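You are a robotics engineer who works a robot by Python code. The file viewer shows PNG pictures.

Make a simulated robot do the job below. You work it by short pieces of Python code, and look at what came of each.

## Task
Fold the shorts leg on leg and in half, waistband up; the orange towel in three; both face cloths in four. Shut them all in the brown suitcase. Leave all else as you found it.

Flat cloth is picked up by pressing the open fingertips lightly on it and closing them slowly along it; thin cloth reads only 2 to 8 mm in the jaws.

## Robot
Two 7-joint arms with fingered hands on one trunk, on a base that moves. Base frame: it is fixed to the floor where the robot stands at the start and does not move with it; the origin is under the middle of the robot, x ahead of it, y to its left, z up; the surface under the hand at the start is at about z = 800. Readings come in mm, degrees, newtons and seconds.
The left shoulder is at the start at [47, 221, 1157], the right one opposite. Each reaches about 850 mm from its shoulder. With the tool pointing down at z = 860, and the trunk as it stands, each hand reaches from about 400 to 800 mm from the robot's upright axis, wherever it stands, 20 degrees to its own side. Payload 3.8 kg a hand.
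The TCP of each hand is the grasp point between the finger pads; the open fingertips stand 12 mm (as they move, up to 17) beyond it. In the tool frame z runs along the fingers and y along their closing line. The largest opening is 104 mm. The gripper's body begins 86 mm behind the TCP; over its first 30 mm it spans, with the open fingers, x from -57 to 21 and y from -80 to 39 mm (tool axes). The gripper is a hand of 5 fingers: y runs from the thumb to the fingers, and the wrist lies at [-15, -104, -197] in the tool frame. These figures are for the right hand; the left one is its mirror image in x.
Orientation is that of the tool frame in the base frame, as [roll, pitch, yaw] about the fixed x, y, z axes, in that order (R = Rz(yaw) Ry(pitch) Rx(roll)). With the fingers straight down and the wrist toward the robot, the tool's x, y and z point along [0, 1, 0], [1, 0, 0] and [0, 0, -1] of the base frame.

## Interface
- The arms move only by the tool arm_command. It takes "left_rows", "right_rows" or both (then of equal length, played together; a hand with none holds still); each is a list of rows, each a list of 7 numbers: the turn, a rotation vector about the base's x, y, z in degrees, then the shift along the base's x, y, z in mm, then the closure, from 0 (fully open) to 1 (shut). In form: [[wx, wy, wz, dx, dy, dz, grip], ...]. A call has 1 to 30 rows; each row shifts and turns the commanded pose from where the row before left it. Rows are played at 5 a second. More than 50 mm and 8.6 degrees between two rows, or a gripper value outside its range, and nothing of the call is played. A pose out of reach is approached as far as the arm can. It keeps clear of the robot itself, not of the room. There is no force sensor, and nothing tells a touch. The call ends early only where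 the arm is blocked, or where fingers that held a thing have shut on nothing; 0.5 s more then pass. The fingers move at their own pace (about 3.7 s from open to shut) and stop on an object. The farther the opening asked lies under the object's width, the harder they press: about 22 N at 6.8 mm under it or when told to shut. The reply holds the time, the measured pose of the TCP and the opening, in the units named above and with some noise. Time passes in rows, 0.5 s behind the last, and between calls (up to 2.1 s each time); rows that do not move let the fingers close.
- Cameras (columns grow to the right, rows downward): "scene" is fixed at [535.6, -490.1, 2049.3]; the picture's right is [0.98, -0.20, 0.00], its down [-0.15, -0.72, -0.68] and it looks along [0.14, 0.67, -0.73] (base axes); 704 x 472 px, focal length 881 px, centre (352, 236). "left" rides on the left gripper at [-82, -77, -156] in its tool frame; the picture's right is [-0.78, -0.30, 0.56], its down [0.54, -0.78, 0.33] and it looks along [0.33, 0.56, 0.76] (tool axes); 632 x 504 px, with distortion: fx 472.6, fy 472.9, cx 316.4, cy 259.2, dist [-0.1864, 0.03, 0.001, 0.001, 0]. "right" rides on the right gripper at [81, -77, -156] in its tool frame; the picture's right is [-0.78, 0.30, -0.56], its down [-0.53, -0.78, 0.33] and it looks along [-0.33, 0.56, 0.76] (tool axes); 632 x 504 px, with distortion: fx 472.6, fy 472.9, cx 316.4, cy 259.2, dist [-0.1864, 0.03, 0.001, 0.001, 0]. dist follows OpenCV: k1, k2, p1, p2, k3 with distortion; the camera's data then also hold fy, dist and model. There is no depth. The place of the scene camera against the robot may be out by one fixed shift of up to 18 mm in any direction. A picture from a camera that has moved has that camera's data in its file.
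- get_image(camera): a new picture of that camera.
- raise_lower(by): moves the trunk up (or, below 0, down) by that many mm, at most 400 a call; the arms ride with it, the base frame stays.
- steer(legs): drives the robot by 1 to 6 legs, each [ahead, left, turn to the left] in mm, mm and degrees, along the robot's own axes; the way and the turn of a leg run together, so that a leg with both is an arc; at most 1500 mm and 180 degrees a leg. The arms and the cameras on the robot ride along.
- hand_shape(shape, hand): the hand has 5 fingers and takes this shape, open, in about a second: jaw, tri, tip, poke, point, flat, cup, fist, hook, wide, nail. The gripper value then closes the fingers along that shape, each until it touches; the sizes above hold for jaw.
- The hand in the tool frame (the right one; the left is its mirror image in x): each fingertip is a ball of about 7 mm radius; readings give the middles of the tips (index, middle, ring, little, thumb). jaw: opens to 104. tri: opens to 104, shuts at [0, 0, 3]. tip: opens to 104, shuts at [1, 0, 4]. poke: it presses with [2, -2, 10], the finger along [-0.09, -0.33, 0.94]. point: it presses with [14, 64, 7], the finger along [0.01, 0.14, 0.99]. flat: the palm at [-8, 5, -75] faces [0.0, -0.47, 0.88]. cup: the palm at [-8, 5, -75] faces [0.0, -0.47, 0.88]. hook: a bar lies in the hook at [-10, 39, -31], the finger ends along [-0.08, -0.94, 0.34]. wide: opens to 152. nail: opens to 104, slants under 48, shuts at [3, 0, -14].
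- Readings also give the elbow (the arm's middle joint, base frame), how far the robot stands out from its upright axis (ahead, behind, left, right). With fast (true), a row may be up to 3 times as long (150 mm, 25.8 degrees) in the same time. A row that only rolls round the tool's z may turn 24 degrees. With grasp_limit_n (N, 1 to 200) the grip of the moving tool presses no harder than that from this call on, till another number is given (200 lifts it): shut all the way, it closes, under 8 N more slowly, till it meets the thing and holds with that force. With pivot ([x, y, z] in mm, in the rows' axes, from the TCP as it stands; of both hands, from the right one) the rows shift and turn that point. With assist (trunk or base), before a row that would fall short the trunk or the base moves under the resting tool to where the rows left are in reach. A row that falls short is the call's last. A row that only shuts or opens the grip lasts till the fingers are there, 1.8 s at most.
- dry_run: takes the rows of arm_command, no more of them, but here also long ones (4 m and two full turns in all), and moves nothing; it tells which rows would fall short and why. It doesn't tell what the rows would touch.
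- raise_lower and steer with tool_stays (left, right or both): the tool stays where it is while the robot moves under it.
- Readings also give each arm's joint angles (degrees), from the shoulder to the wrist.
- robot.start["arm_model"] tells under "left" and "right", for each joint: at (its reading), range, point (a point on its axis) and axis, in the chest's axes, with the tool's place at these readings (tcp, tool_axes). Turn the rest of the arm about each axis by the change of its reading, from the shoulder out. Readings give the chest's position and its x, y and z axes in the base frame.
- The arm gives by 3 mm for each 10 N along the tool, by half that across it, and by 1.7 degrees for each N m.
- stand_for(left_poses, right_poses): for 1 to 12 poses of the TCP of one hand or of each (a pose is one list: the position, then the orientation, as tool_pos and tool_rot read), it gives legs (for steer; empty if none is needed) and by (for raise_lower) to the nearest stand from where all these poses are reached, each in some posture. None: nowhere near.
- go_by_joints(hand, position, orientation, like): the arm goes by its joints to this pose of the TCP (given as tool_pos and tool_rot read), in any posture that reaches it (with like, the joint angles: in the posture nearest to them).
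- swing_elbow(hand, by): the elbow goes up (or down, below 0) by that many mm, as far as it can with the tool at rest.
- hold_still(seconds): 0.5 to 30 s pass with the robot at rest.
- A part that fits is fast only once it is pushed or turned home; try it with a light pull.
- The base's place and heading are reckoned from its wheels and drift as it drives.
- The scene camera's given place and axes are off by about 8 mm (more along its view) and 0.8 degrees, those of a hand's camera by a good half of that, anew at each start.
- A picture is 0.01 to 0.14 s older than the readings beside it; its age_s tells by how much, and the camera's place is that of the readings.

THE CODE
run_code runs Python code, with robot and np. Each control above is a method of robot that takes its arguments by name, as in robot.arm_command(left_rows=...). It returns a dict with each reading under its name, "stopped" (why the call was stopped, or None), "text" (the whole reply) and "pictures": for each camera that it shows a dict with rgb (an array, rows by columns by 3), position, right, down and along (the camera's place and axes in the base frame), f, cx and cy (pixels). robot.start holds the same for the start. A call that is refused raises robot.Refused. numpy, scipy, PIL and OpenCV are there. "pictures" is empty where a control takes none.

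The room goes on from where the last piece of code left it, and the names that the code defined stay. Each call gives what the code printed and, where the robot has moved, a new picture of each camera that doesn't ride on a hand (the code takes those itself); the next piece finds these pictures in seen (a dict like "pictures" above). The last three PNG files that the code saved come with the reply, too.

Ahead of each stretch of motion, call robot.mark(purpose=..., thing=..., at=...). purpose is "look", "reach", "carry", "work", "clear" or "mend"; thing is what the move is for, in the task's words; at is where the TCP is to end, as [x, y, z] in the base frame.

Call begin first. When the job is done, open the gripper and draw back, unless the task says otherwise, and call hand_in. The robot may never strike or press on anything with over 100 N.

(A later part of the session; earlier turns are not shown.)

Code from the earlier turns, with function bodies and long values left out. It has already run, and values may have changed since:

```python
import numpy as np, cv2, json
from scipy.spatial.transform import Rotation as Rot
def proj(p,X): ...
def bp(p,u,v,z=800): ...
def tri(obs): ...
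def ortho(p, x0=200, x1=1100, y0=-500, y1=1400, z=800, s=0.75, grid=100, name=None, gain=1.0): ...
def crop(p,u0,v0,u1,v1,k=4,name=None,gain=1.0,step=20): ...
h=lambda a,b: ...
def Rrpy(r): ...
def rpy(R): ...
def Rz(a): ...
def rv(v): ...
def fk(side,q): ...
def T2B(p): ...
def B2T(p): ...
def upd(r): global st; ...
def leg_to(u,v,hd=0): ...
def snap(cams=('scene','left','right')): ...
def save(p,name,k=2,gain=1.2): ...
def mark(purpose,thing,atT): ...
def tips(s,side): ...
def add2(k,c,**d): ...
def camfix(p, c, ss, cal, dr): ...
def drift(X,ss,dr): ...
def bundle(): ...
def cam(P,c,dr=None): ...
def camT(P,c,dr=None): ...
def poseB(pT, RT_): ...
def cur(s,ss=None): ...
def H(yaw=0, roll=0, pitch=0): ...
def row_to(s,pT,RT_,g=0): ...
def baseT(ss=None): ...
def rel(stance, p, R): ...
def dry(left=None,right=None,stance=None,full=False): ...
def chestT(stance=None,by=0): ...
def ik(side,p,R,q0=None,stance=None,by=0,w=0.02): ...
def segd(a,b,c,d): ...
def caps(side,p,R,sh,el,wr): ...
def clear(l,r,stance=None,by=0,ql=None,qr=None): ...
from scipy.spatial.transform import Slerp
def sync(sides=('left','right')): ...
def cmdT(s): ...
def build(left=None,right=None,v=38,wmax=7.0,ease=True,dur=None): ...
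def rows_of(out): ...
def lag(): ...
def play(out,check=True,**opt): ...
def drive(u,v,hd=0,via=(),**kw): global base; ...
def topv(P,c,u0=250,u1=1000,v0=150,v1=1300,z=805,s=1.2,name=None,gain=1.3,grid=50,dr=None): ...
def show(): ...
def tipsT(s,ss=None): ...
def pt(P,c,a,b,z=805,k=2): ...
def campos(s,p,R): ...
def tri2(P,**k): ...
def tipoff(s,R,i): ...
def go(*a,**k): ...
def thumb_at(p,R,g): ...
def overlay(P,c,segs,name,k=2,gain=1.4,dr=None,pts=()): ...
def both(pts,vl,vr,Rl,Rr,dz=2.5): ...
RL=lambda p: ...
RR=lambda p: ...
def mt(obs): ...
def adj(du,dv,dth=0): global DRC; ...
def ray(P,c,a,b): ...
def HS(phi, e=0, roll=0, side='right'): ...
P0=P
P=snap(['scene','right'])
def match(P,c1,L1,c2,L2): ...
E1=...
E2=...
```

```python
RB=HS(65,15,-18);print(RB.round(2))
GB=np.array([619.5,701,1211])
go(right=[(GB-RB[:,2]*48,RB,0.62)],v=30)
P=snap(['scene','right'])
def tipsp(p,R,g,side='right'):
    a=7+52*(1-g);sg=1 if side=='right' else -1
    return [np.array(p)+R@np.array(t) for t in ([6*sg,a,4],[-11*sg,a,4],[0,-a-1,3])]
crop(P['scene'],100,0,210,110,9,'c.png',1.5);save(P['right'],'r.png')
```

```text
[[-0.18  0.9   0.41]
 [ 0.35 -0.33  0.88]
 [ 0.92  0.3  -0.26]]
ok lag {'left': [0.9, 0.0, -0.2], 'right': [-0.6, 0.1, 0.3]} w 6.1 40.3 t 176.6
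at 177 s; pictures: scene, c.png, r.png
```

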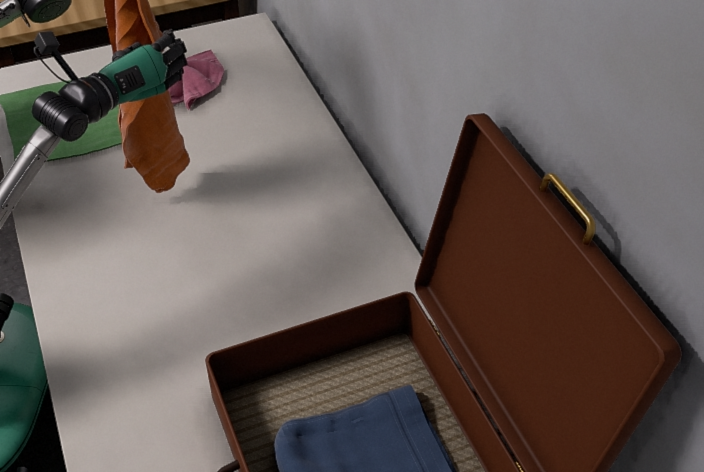

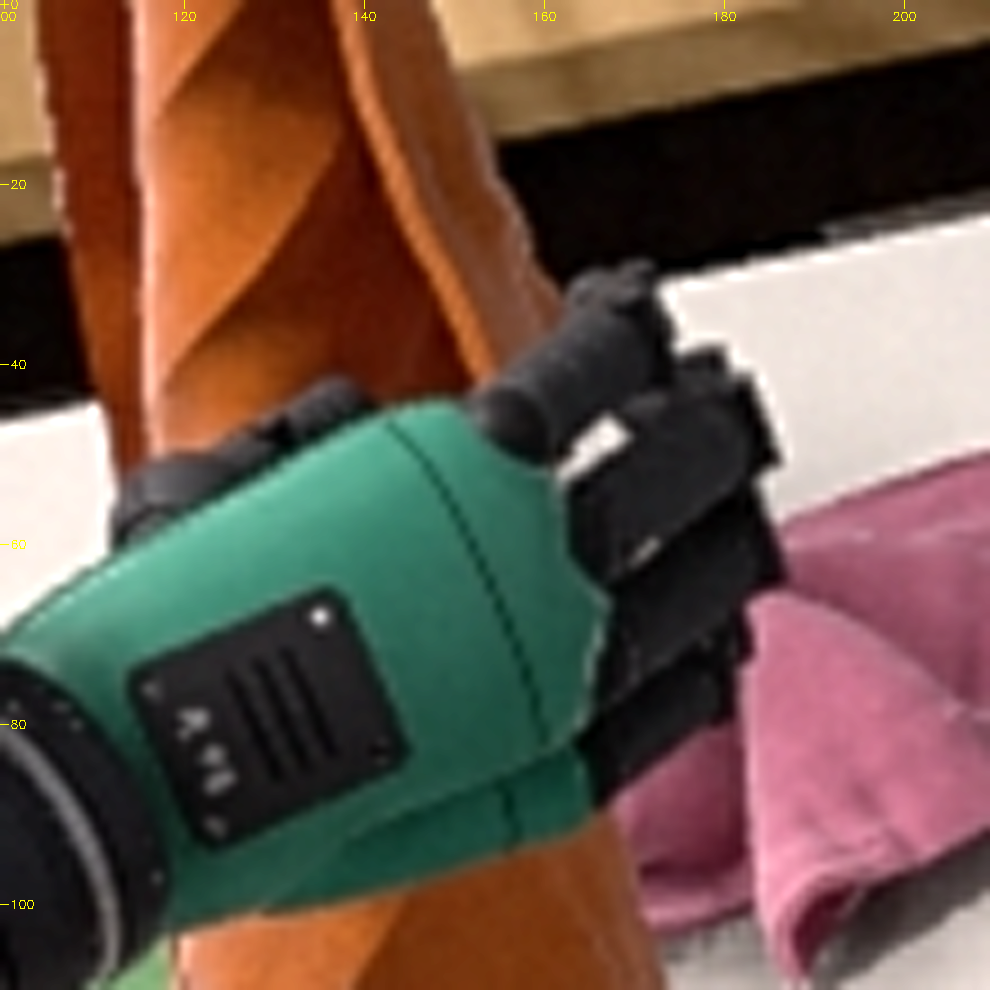

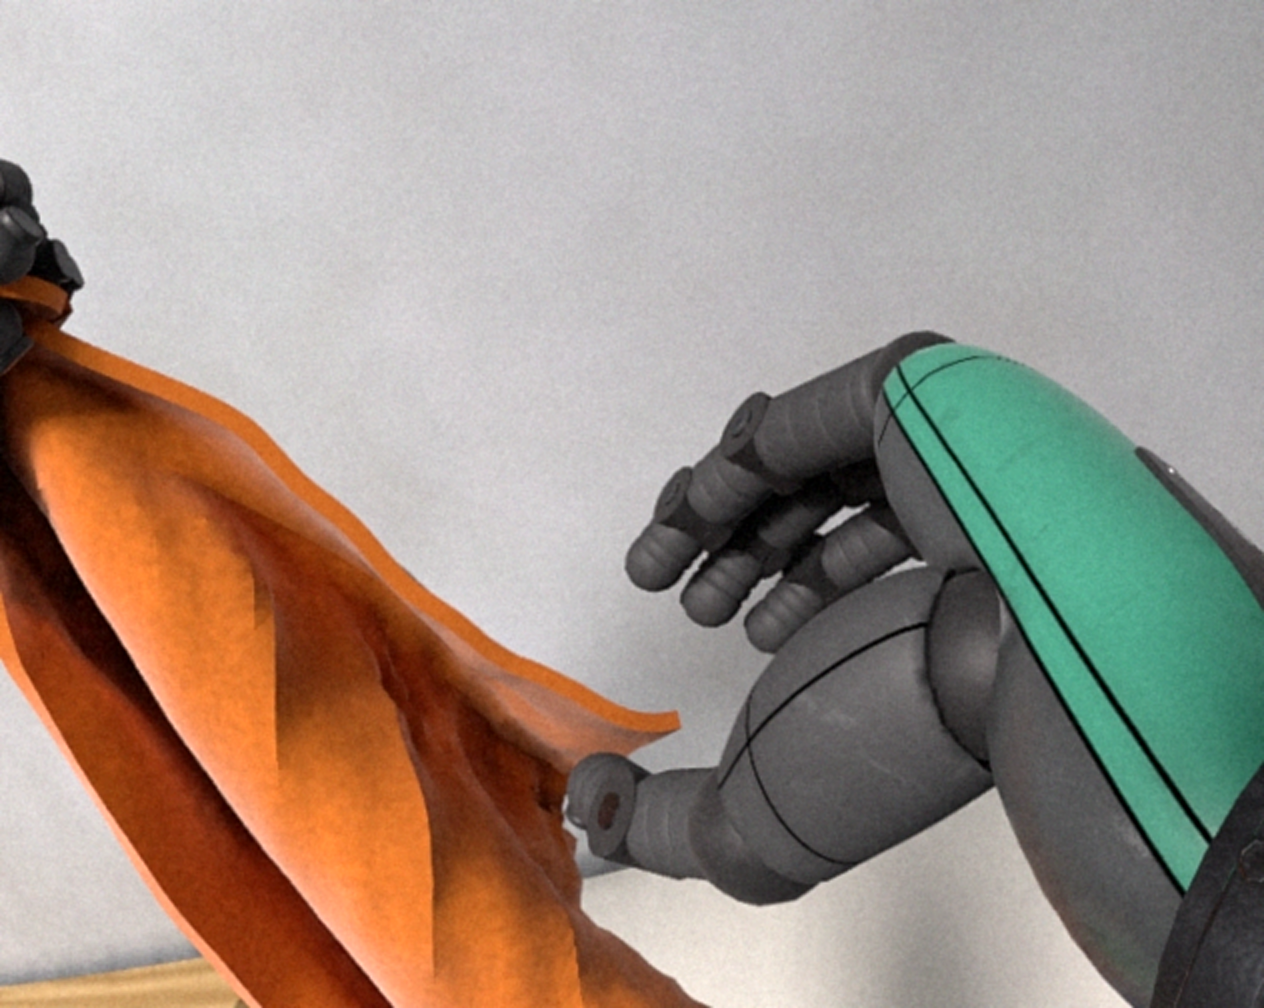

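```python
P=snap(['scene','right'])
p,R=cur('right')[:2]
overlay(P,'right',[(E1[i],E1[i+1]) for i in range(4)]+[(E1[0],E2[2])],'r.png',gain=1.0,pts=tipsp(GB,RB,0.62)+tipsp(GB,RB,0.95)+tipsp(p,R,0.62));
```

```text
at 177 s; pictures: r.png
```

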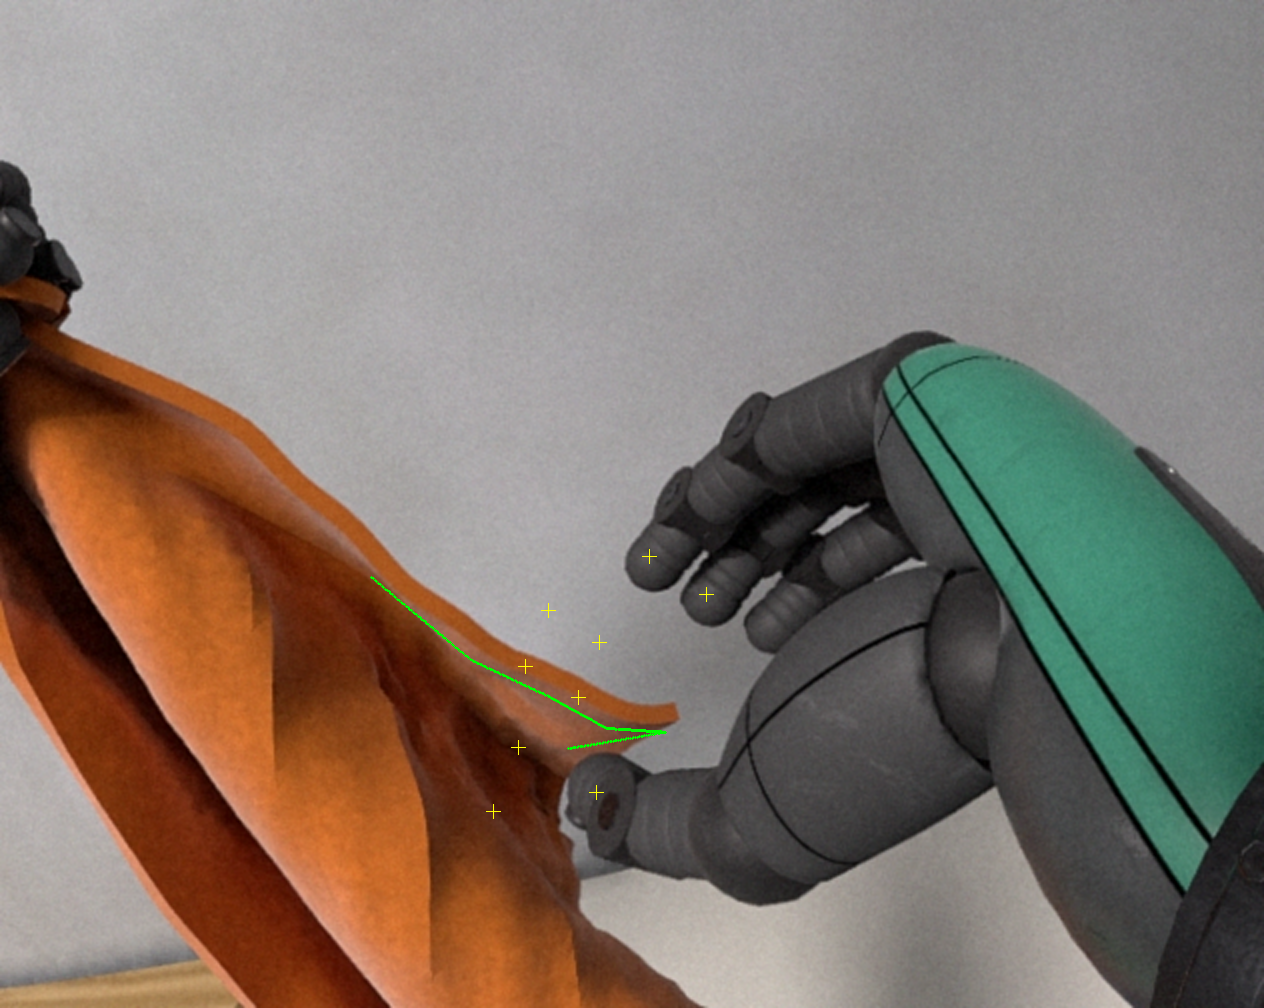

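```python
GB2=GB+RB[:,1]*4.5+RB[:,2]*1
go(right=[(GB2-RB[:,2]*25,RB,0.64),(GB2,RB,0.7),(GB2,RB,1.0),(GB2,RB,1.0)],dur=[2,2,6,2])
P=snap(['scene','right','left'])
crop(P['scene'],100,0,210,110,9,'c.png',1.5);save(P['right'],'r.png');save(P['left'],'l.png')
```

```text
ok lag {'left': [1.0, 0.2, -0.2], 'right': [-0.2, -0.6, -0.2]} w 6.1 6.1 t 181.4
at 182 s; pictures: scene, c.png, r.png, l.png
```

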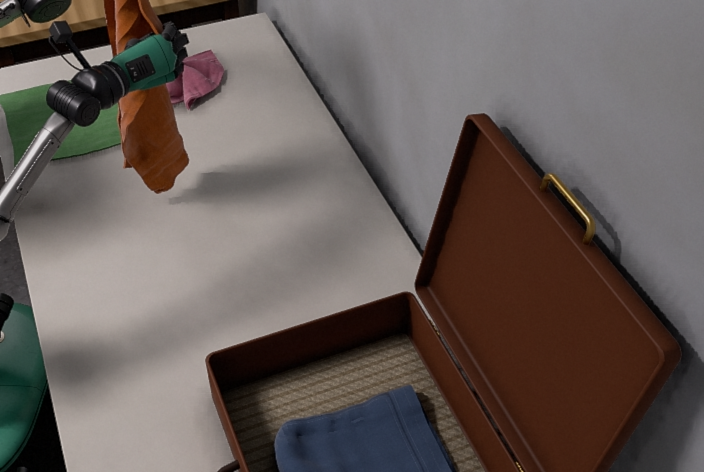

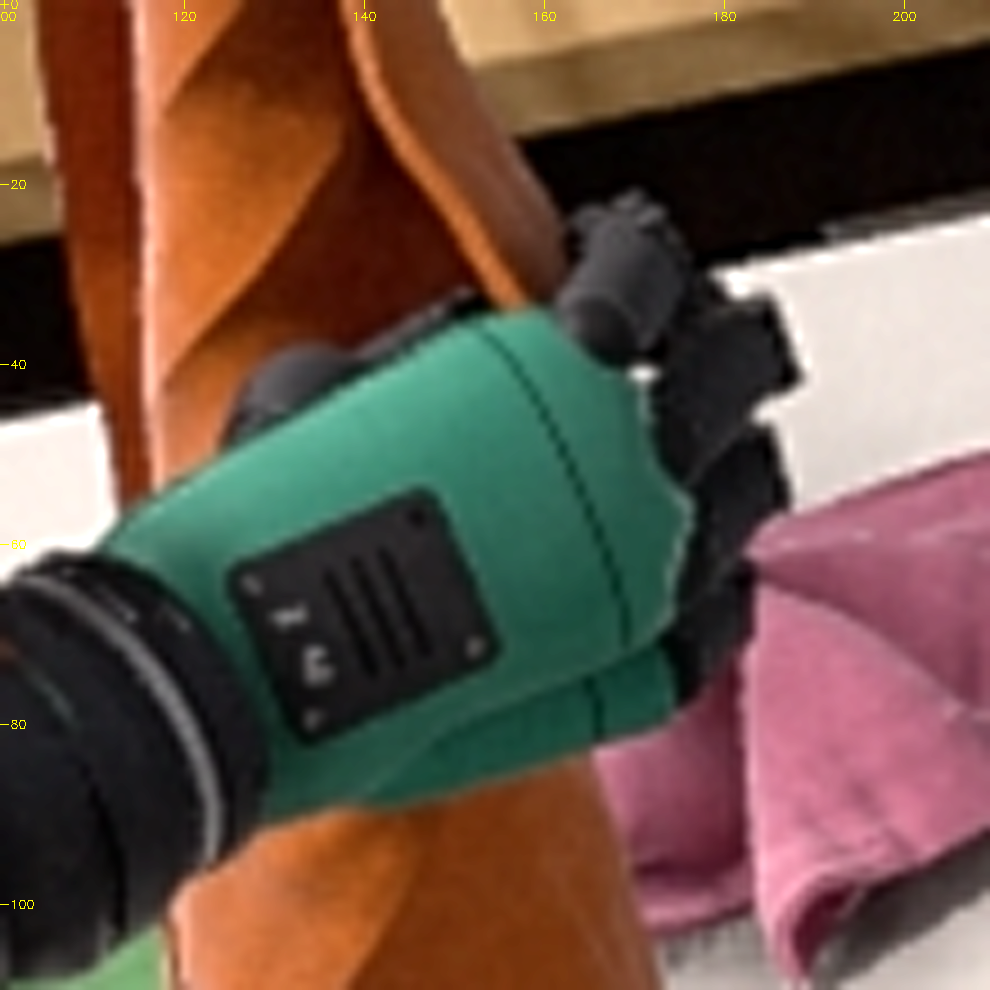

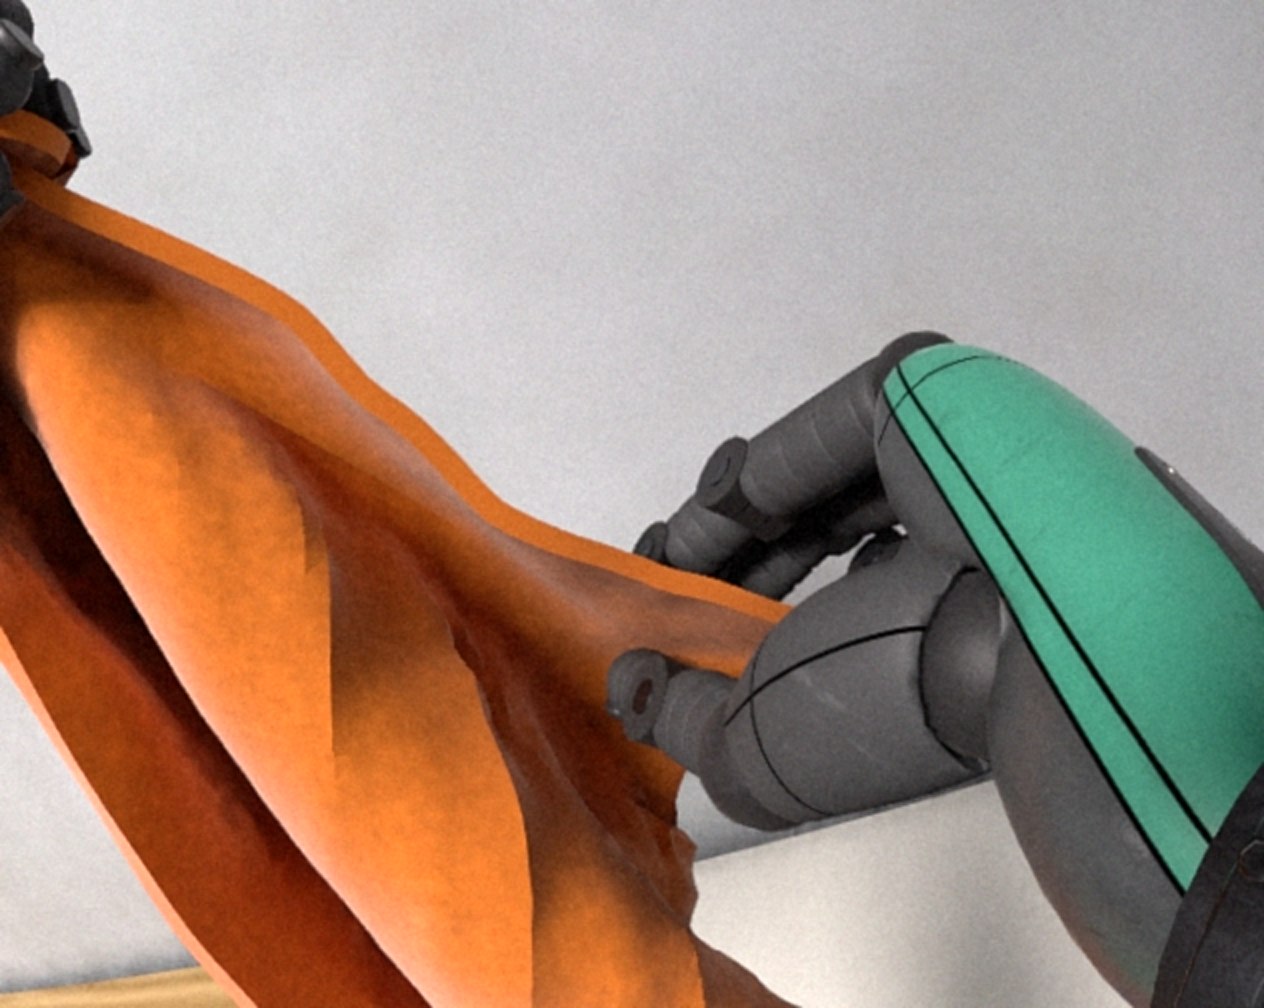

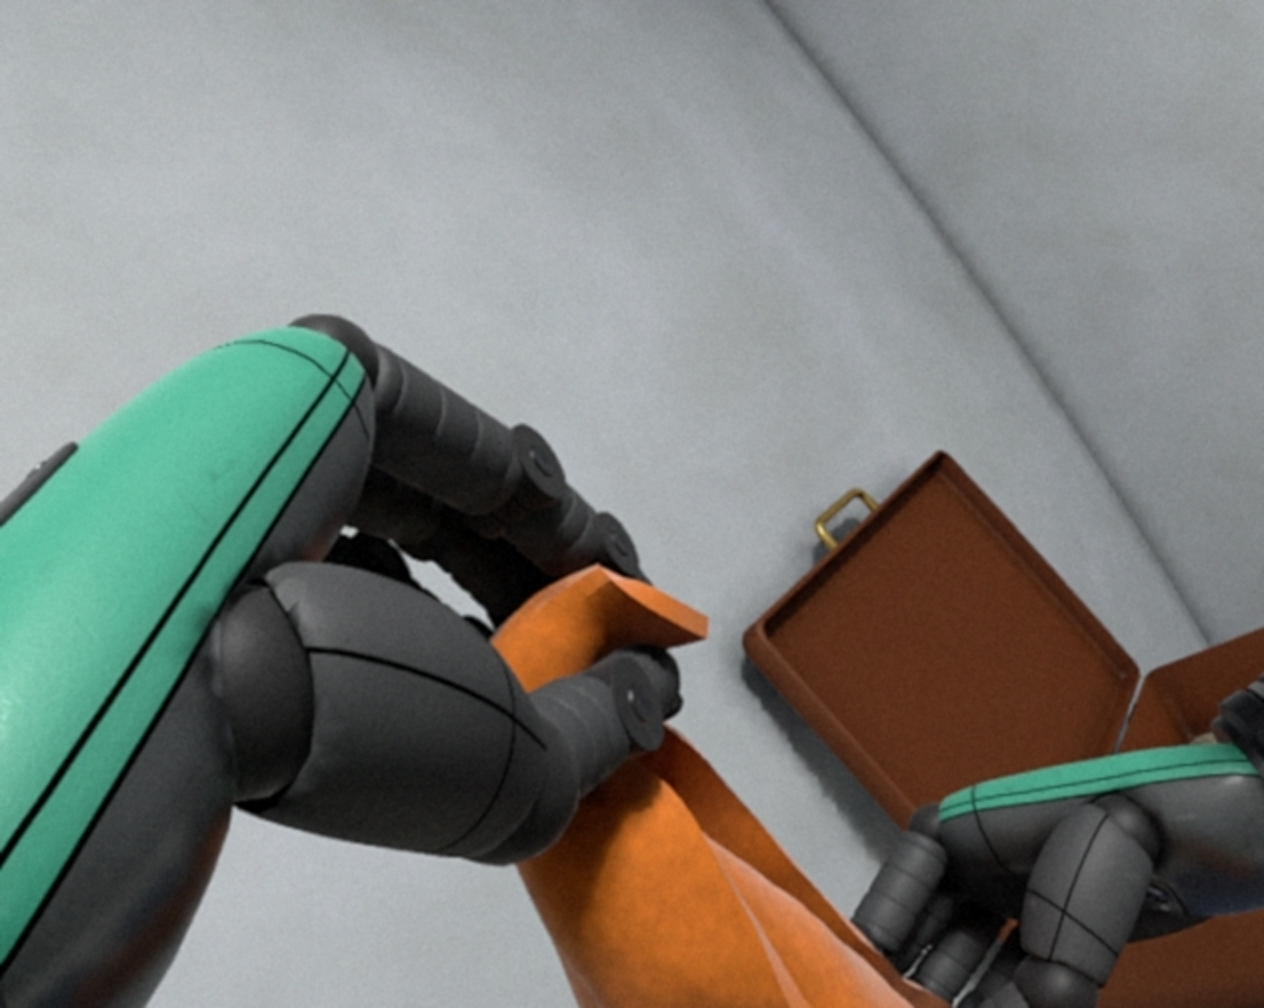

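```python
def SL(A,B,t): return Slerp([0,1],Rot.from_matrix([A,B]))(t).as_matrix()
Rr1=H(0,0,45);Rl0=cmdT('left')[1];Rl1=HS(-70,10,0,'left')
Rw=[([640,655,1255],SL(RB,Rr1,0.35),1),([650,630,1320],SL(RB,Rr1,0.7),1),([650,625,1360],Rr1,1),([650,625,1360],Rr1,1)]
Lw=[([595,750,1340],Rl0,1),([600,765,1300],Rl0,0.85),([590,815,1240],SL(Rl0,Rl1,0.4),0.6),([580,830,1130],Rl1,0.55)]
print(dry(left=Lw,right=Rw))
ql=qr=None
for a,b in zip(Lw,Rw):
    ql,qr=clear(a[:2],b[:2],ql=ql,qr=qr);print(np.linalg.norm(np.subtract(a[0],b[0])).round())
```

```text
every row is in reach
None gap 55 (5, 5) L err 0.0 [119.  38. -38.  86.  78. -58.  11.] el [ 468. 1120. 1085.] | R err 0.0 [ 122.   24.  -60.   68.  -93.   46. -133.] el [ 200.  471. 1099.]
135.0
None gap 65 (5, 5) L err 0.0 [111.  44. -36.  94.  79. -55.  12.] el [ 468. 1148. 1054.] | R err 0.0 [ 136.   14.  -64.   50.  -98.   52. -152.] el [ 205.  521. 1165.]
145.0
None gap 153 (5, 5) L err 0.0 [ 89.  55. -22. 118.  59. -57.  62.] el [ 445. 1206.  984.] | R err 0.0 [ 144.    8.  -69.   41. -104.   54. -163.] el [ 202.  562. 1199.]
233.0
None gap 234 (6, 6) L err 0.0 [ 63.  45. -10. 138.  33. -84. 120.] el [ 427. 1182.  890.] | R err 0.0 [ 144.    8.  -69.   41. -104.   54. -163.] el [ 202.  562. 1199.]
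316.0
at 182 s; pictures: scene
```

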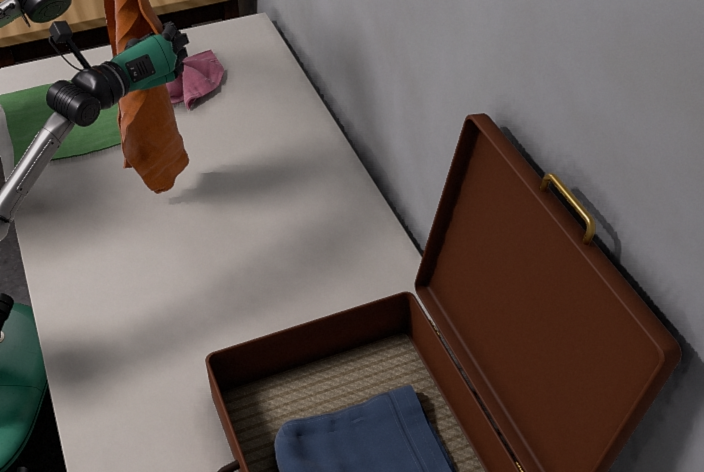

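```python
Rr1=H(-15,0,55);Rl1=HS(-65,10,0,'left')
Rw=[([635,640,1255],SL(RB,Rr1,0.35),1),([640,595,1315],SL(RB,Rr1,0.7),1),([640,570,1350],Rr1,1),([640,570,1350],Rr1,1)]
Lw=[([595,735,1340],Rl0,1),([600,732,1295],Rl0,0.85),([595,760,1230],SL(Rl0,Rl1,0.4),0.6),([590,770,1130],Rl1,0.55)]
ql=qr=None
for a,b in zip(Lw,Rw):
    ql,qr=clear(a[:2],b[:2],ql=ql,qr=qr);print(np.linalg.norm(np.subtract(a[0],b[0])).round())
mark('reach','orange towel',[630,640,1120])
go(left=Lw,right=Rw,v=25)
```

```text
None gap 54 (5, 5) L err 0.0 [119.  36. -39.  85.  77. -58.  12.] el [ 469. 1110. 1088.] | R err 0.0 [ 123.   28.  -63.   75. -103.   44. -121.] el [ 185.  458. 1101.]
134.0
None gap 64 (5, 5) L err 0.0 [112.  40. -39.  93.  75. -54.  14.] el [ 472. 1128. 1057.] | R err 0.0 [ 136.   23.  -70.   66. -115.   50. -130.] el [ 181.  486. 1156.]
144.0
None gap 121 (5, 6) L err 0.0 [ 89.  43. -25. 117.  44. -61.  66.] el [ 466. 1147.  969.] | R err 0.0 [ 142.   20.  -77.   63. -129.   53. -133.] el [ 179.  507. 1183.]
229.0
None gap 166 (6, 6) L err 0.0 [ 70.  28. -23. 132.  13. -92. 118.] el [ 446. 1090.  879.] | R err 0.0 [ 142.   20.  -77.   63. -129.   53. -133.] el [ 179.  507. 1183.]
301.0
ok lag {'left': [0.3, 0.0, 0.1], 'right': [0.5, -0.4, 0.2]} w 44.8 5.7 t 186.6
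at 187 s; pictures: scene
```

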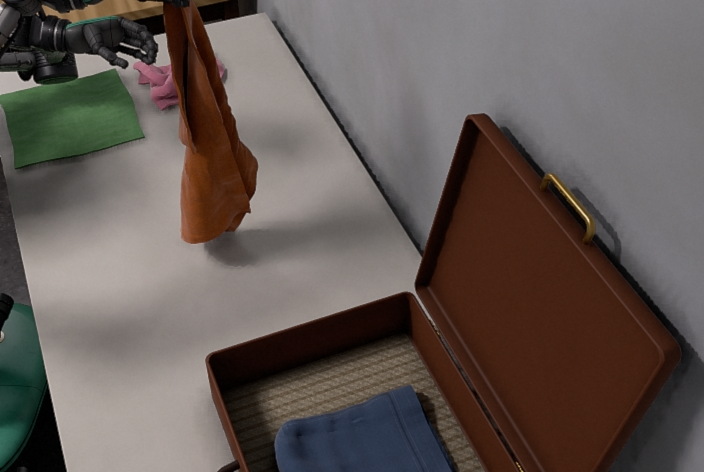

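```python
P=snap(['scene','left','right'])
crop(P['scene'],80,0,300,280,4,'c.png',1.5);save(P['left'],'l.png');save(P['right'],'r.png');show()
```

```text
left T [ 590.3  770.  1130.1] rpyT [-178.8   80.3  116.3] w 44.8 elbowT [ 455. 1136.  919.] q [77, 39, -30, 132, 19, -88, 130]
right T [ 640.5  569.6 1350.2] rpyT [125.    0.   75.1] w 5.7 elbowT [ 179.  507. 1183.] q [142, 20, -77, 64, -130, 52, -133]
base [  3.6 909.1 -25. ] chest z 1029.3 travel [-113.0, 344.0] t 186.6
at 188 s; pictures: c.png, l.png, r.png
```

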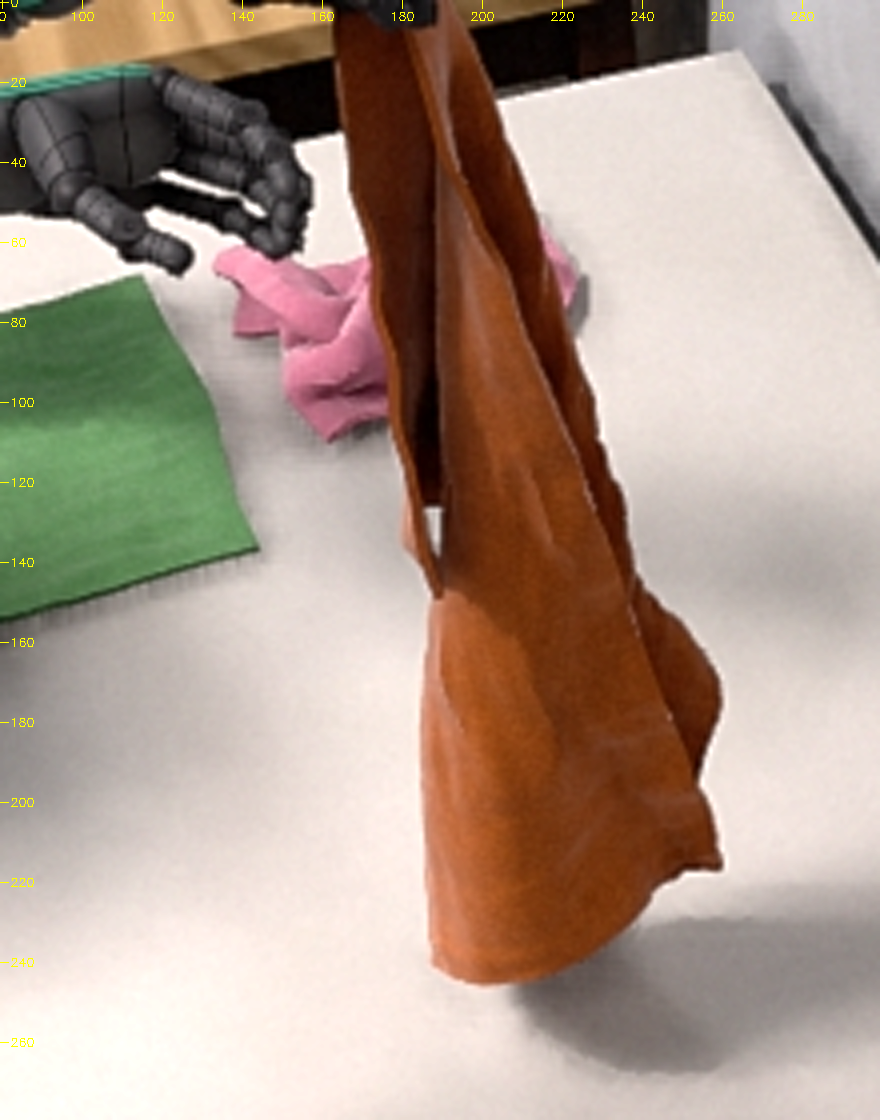

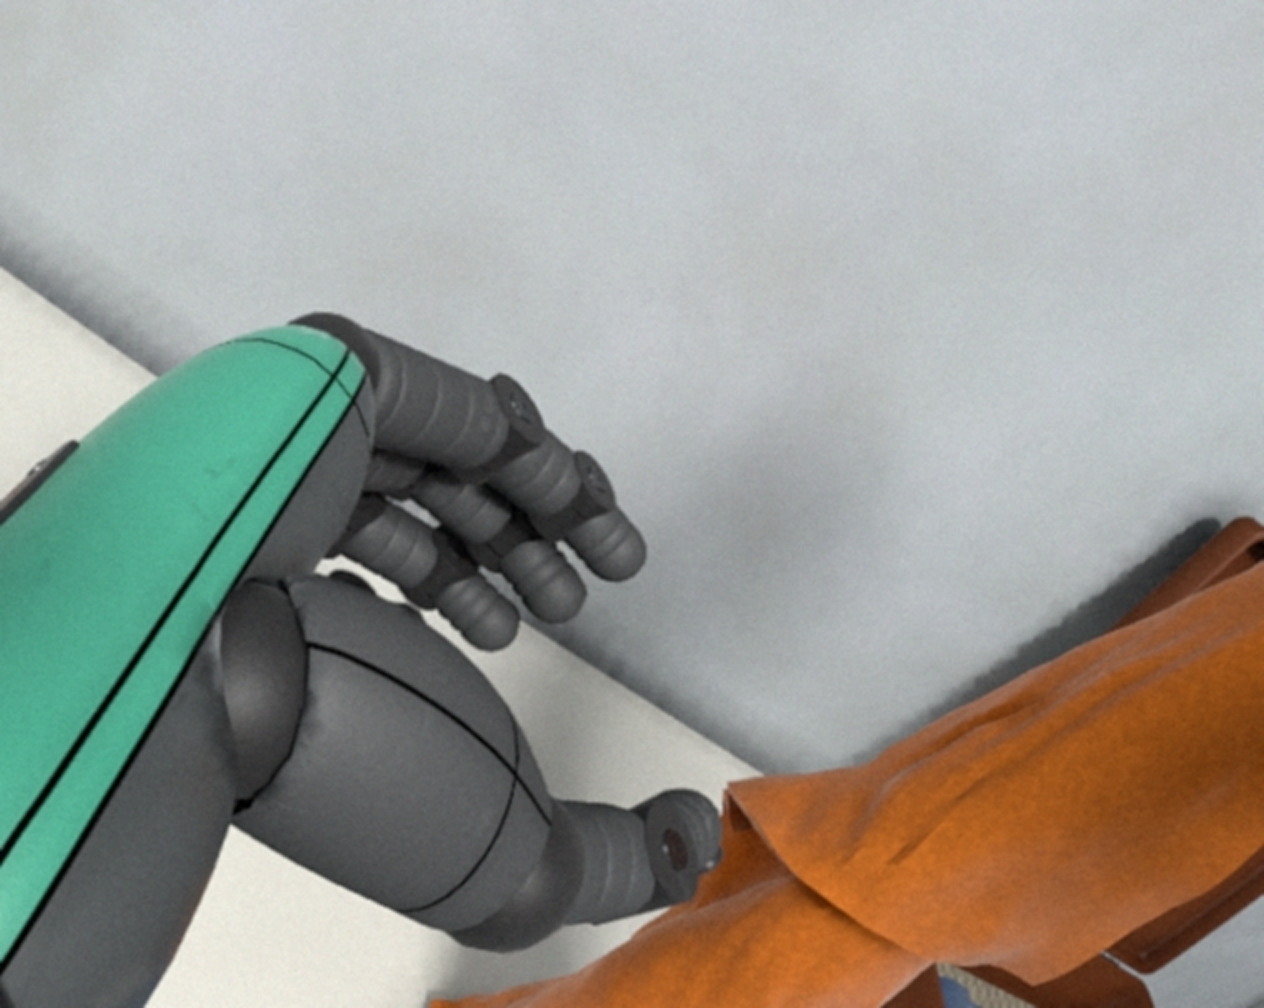

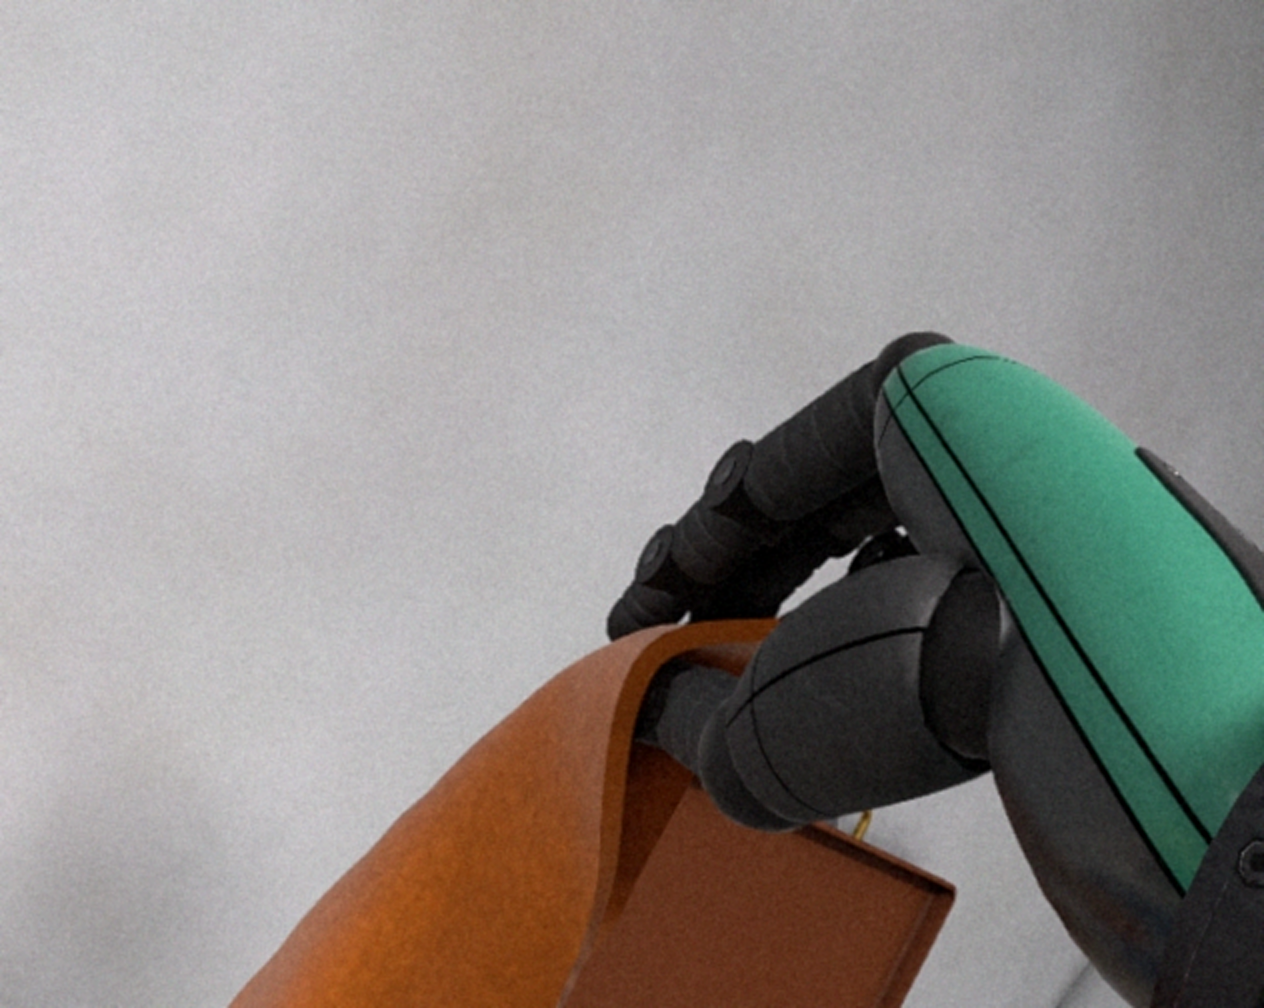

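```python
P=snap(['scene','left'])
crop(P['scene'],150,70,230,170,10,'c.png',1.8);crop(P['left'],340,270,632,504,4,'l.png',1.2)
print(tri2(P,scene=(377,298),left=(1040,982)))
```

```text
(array([ 615. ,  536.7, 1092.3]), [array([ 1.4, -1.3]), array([-0.2,  4.3])])
at 190 s; pictures: c.png, l.png
```

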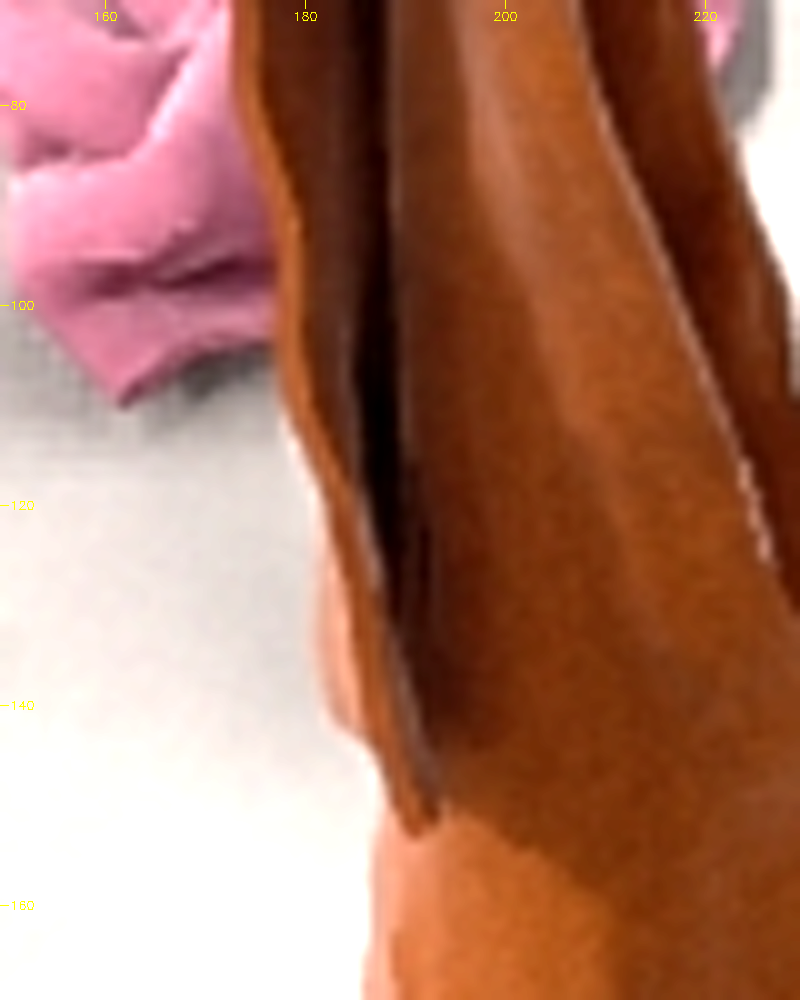

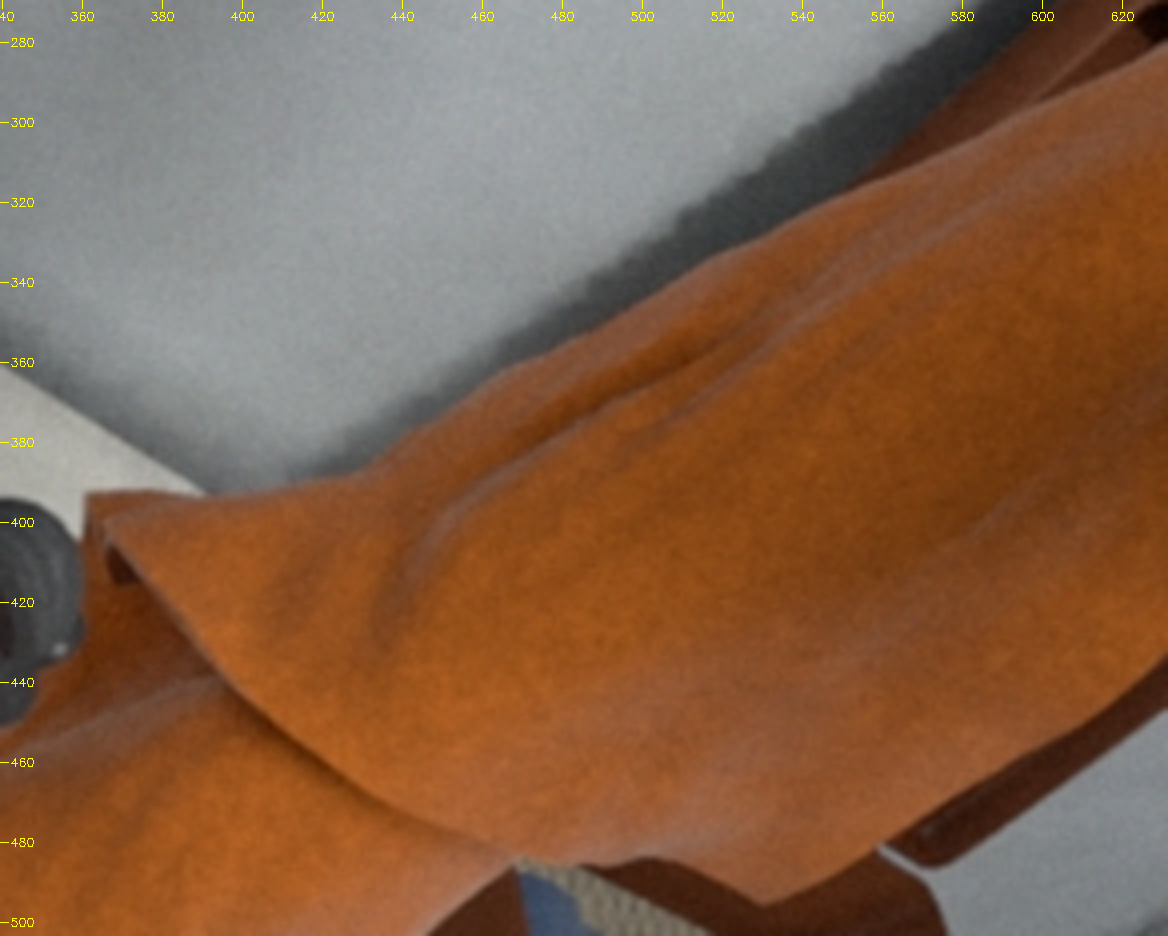

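```python
for pR,phi,e in [([640,600,1360],-45,25),([640,600,1360],-55,25),([640,560,1360],-55,30),([660,620,1360],-60,20),([620,560,1360],-65,25)]:
    Rr=HS(phi,e)
    print(pR,phi,e,dry(right=[(pR,Rr,1)]))
    for hl in(-25,-45):
        clear((np.array(pR)+[-5,25,-245],HS(hl,0,0,'left')),(pR,Rr))
```

```text
[640, 600, 1360] -45 25 right hand would fall short: row 1 (row 1: the arm is stretched; short by 12.0 mm and 41.0 degrees; no clear posture reaches the last pose from here; it does with the base 71.0 mm ahead and 71.0 to the left and the trunk moved by 300.0; with assist the robot looks for a place from which the rows are in reach)
None gap 83 (3, 1) L err 0.0 [  97.   -1.  -64.   79.  -25. -110.  155.] el [435. 918. 977.] | R err 64.4 [ 149.  -21.  -90.   17. -143.   97.  -41.] el [ 234.  706. 1190.]
None gap 72 (3, 1) L err 0.0 [ 89.  10. -56.  98. -19. -93. 149.] el [454. 976. 939.] | R err 64.4 [ 149.  -21.  -90.   17. -143.   97.  -41.] el [ 234.  706. 1190.]
[640, 600, 1360] -55 25 right hand would fall short: row 1 (row 1: the arm is stretched; short by 14.0 mm and 51.0 degrees; no clear posture reaches the last pose from here; it does with the base 141.0 mm ahead and 141.0 to the left and the trunk moved by 150.0; with assist the robot looks for a place from which the rows are in reach)
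None gap 78 (3, 1) L err 0.0 [  97.   -1.  -64.   79.  -25. -110.  155.] el [435. 918. 977.] | R err 83.9 [ 148.  -21.  -90.   19. -147.  101.  -38.] el [ 237.  704. 1186.]
None gap 67 (3, 1) L err 0.0 [ 89.  10. -56.  98. -19. -93. 149.] el [454. 976. 939.] | R err 83.9 [ 148.  -21.  -90.   19. -147.  101.  -38.] el [ 237.  704. 1186.]
[640, 560, 1360] -55 30 right hand would fall short: row 1 (row 1: the arm would meet the robot's body; short by 6.0 mm and 53.0 degrees; no clear posture reaches the last pose from here; it does with the base 141.0 mm ahead and 141.0 to the left and the trunk moved by 150.0; with assist the robot looks for a place from which the rows are in reach)
None gap 96 (3, 1) L err 0.0 [ 100.   -9.  -65.   67.  -25. -106.  158.] el [413. 885. 993.] | R err 85.9 [ 147.  -21.  -90.   13. -146.   98.  -43.] el [ 238.  704. 1185.]
None gap 72 (3, 1) L err 0.0 [ 92.   4. -59.  88. -20. -92. 152.] el [444. 944. 952.] | R err 85.9 [ 147.  -21.  -90.   13. -146.   98.  -43.] el [ 238.  704. 1185.]
[660, 620, 1360] -60 20 right hand would fall short: row 1 (row 1: the arm is stretched; short by 26.0 mm and 55.0 degrees; no clear posture reaches the last pose from here; it does with the base 141.0 mm ahead and 141.0 to the left and the trunk moved by 300.0; with assist the robot looks for a place from which the rows are in reach)
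None gap 79 (3, 1) L err 0.0 [  96.    3.  -62.   82.  -25. -108.  154.] el [444. 937. 971.] | R err 101.4 [ 145.  -21.  -90.   23. -152.  101.  -33.] el [ 243.  702. 1178.]
None gap 73 (6, 2) L err 0.0 [ 87.  14. -54.  99. -18. -91. 148.] el [458. 995. 934.] | R err 101.4 [ 145.  -21.  -90.   23. -152.  101.  -33.] el [ 243.  702. 1178.]
[620, 560, 1360] -65 25 right hand would fall short: row 1 (row 1: the arm would meet the robot's body; short by 11.0 mm and 54.0 degrees; no clear posture reaches the last pose from here; it does with the base 141.0 mm ahead and 141.0 to the left and the trunk moved by 150.0; with assist the robot looks for a place from which the rows are in reach)
None gap 77 (3, 1) L err 0.0 [ 100.   -9.  -66.   70.  -25. -110.  158.] el [412. 884. 991.] | R err 88.5 [ 146.  -21.  -90.   15. -153.  104.  -38.] el [ 241.  702. 1181.]
None gap 50 (3, 1) L err 0.0 [ 92.   3. -59.  91. -20. -95. 151.] el [442. 942. 951.] | R err 88.5 [ 146.  -21.  -90.   15. -153.  104.  -38.] el [ 241.  702. 1181.]
at 191 s; pictures: scene
```

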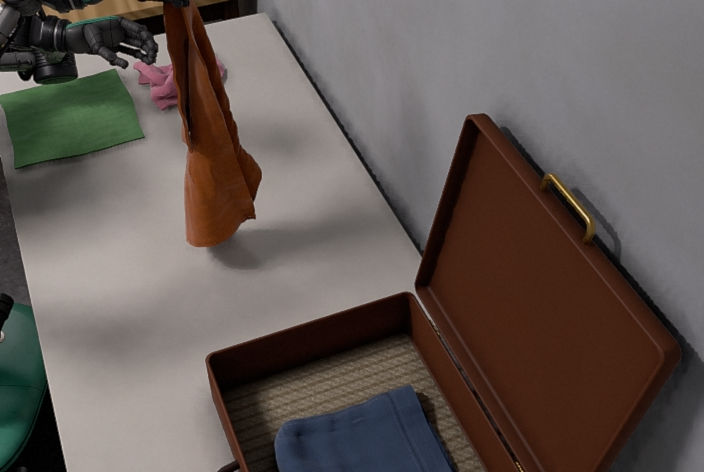

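```python
show()
stn=(20,600,0)
for by in (200,300):
  for pR,phi,e in [([540,600,1360],-20,25),([540,600,1360],-30,25),([540,540,1360],-30,25),([500,520,1360],-40,30),([560,560,1360],-30,45)]:
    Rr=HS(phi,e);print(by,pR,phi,e)
    for hl in(0,-20):
        clear((np.array(pR)+[-5,25,-245],HS(hl,0,0,'left')),(pR,Rr),stance=stn,by=by)
```

```text
left T [ 590.3  770.  1130.1] rpyT [-178.8   80.3  116.3] w 44.8 elbowT [ 455. 1136.  919.] q [77, 39, -30, 132, 19, -88, 130]
right T [ 640.5  569.6 1350.2] rpyT [125.    0.   75.1] w 5.7 elbowT [ 179.  507. 1183.] q [142, 20, -77, 64, -130, 52, -133]
base [  3.6 909.1 -25. ] chest z 1029.3 travel [-113.0, 344.0] t 186.6
200 [540, 600, 1360] -20 25
(20, 600, 0) gap 144 (6, 5) L err 0.0 [  43.    7.  -70.   99.  -53. -113.  164.] el [ 244.  830. 1038.] | R err 0.0 [ 143.  -17. -123.   64.  -88.  113.    3.] el [ 220.  487. 1452.]
(20, 600, 0) gap 141 (6, 4) L err 0.0 [ 48.  24. -76. 114. -40. -99. 170.] el [ 247.  915. 1062.] | R err 0.0 [ 143.  -17. -123.   64.  -88.  113.    3.] el [ 220.  487. 1452.]
200 [540, 600, 1360] -30 25
(20, 600, 0) gap 149 (6, 5) L err 0.0 [  43.    7.  -70.   99.  -53. -113.  164.] el [ 244.  830. 1038.] | R err 15.9 [ 144.  -21. -130.   59.  -80.  113.    4.] el [ 213.  506. 1447.]
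(20, 600, 0) gap 145 (6, 5) L err 0.0 [ 48.  24. -76. 114. -40. -99. 170.] el [ 247.  915. 1062.] | R err 15.9 [ 144.  -21. -130.   59.  -80.  113.    4.] el [ 213.  506. 1447.]
200 [540, 540, 1360] -30 25
(20, 600, 0) gap 149 (6, 5) L err 0.0 [  44.   -5.  -71.   87.  -55. -113.  165.] el [ 244.  771. 1044.] | R err 0.0 [ 146.  -15. -133.   66.  -79.  113.    6.] el [ 213.  479. 1462.]
(20, 600, 0) gap 145 (6, 5) L err 0.0 [  51.   13.  -79.  105.  -40. -102.  170.] el [ 264.  858. 1062.] | R err 0.0 [ 146.  -15. -133.   66.  -79.  113.    6.] el [ 213.  479. 1462.]
200 [500, 520, 1360] -40 30
(20, 600, 0) gap 160 (6, 5) L err 0.0 [  37.   -9.  -69.   89.  -66. -113.  160.] el [ 212.  749. 1022.] | R err 1.4 [ 155.  -21. -145.   67.  -58.  113.    4.] el [ 179.  501. 1475.]
(20, 600, 0) gap 154 (6, 5) L err 0.0 [  52.    9.  -84.  108.  -41. -110.  170.] el [ 268.  842. 1064.] | R err 1.4 [ 155.  -21. -145.   67.  -58.  113.    4.] el [ 179.  501. 1475.]
200 [560, 560, 1360] -30 45
(20, 600, 0) gap 165 (6, 5) L err 0.0 [  49.   -0.  -73.   87.  -49. -113.  168.] el [ 261.  792. 1058.] | R err 9.4 [ 141.  -21. -140.   43.  -65.  113.  -17.] el [ 226.  503. 1438.]
(20, 600, 0) gap 165 (6, 5) L err 0.0 [ 50.  15. -76. 105. -40. -98. 170.] el [ 261.  873. 1062.] | R err 9.4 [ 141.  -21. -140.   43.  -65.  113.  -17.] el [ 226.  503. 1438.]
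300 [540, 600, 1360] -20 25
(20, 600, 0) gap 144 (6, 5) L err 8.0 [  6. -14. -38.  79. -90. -76. 170.] el [  82.  734. 1096.] | R err 0.0 [ 116.  -16. -122.   63. -101.  113.   12.] el [ 236.  485. 1498.]
(20, 600, 0) gap 141 (6, 4) L err 0.2 [  4.   3. -43.  93. -75. -61. 170.] el [  74.  819. 1079.] | R err 0.0 [ 116.  -16. -122.   63. -101.  113.   12.] el [ 236.  485. 1498.]
300 [540, 600, 1360] -30 25
(20, 600, 0) gap 149 (6, 5) L err 8.0 [  6. -14. -38.  79. -90. -76. 170.] el [  82.  734. 1096.] | R err 13.4 [ 117.  -21. -128.   55.  -92.  113.   13.] el [ 228.  507. 1494.]
(20, 600, 0) gap 145 (6, 5) L err 0.2 [  4.   3. -43.  93. -75. -61. 170.] el [  74.  819. 1079.] | R err 13.4 [ 117.  -21. -128.   55.  -92.  113.   13.] el [ 228.  507. 1494.]
300 [540, 540, 1360] -30 25
(20, 600, 0) gap 149 (6, 5) L err 16.1 [ 10. -21. -41.  69. -90. -80. 170.] el [  99.  701. 1115.] | R err 0.0 [ 119.  -14. -131.   64.  -91.  113.   16.] el [ 233.  474. 1512.]
(20, 600, 0) gap 145 (6, 5) L err 1.7 [  1. -12. -39.  84. -88. -57. 170.] el [  62.  746. 1087.] | R err 0.0 [ 119.  -14. -131.   64.  -91.  113.   16.] el [ 233.  474. 1512.]
300 [500, 520, 1360] -40 30
(20, 600, 0) gap 160 (6, 5) L err 14.5 [  7. -20. -47.  72. -90. -86. 170.] el [  84.  702. 1110.] | R err 0.0 [ 127.  -18. -140.   66.  -70.  113.   18.] el [ 209.  488. 1536.]
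(20, 600, 0) gap 154 (6, 5) L err 1.3 [ -1. -10. -46.  88. -88. -64. 170.] el [  48.  754. 1082.] | R err 0.0 [ 127.  -18. -140.   66.  -70.  113.   18.] el [ 209.  488. 1536.]
300 [560, 560, 1360] -30 45
(20, 600, 0) gap 165 (6, 5) L err 15.7 [ 11. -20. -37.  69. -90. -77. 170.] el [ 105.  706. 1116.] | R err 1.0 [ 114.  -21. -133.   37.  -81.  113.  -10.] el [ 235.  505. 1481.]
(20, 600, 0) gap 165 (6, 5) L err 1.3 [  2. -11. -35.  83. -87. -53. 170.] el [  69.  750. 1088.] | R err 1.0 [ 114.  -21. -133.   37.  -81.  113.  -10.] el [ 235.  505. 1481.]
at 191 s; pictures: none, as the robot has not moved
```

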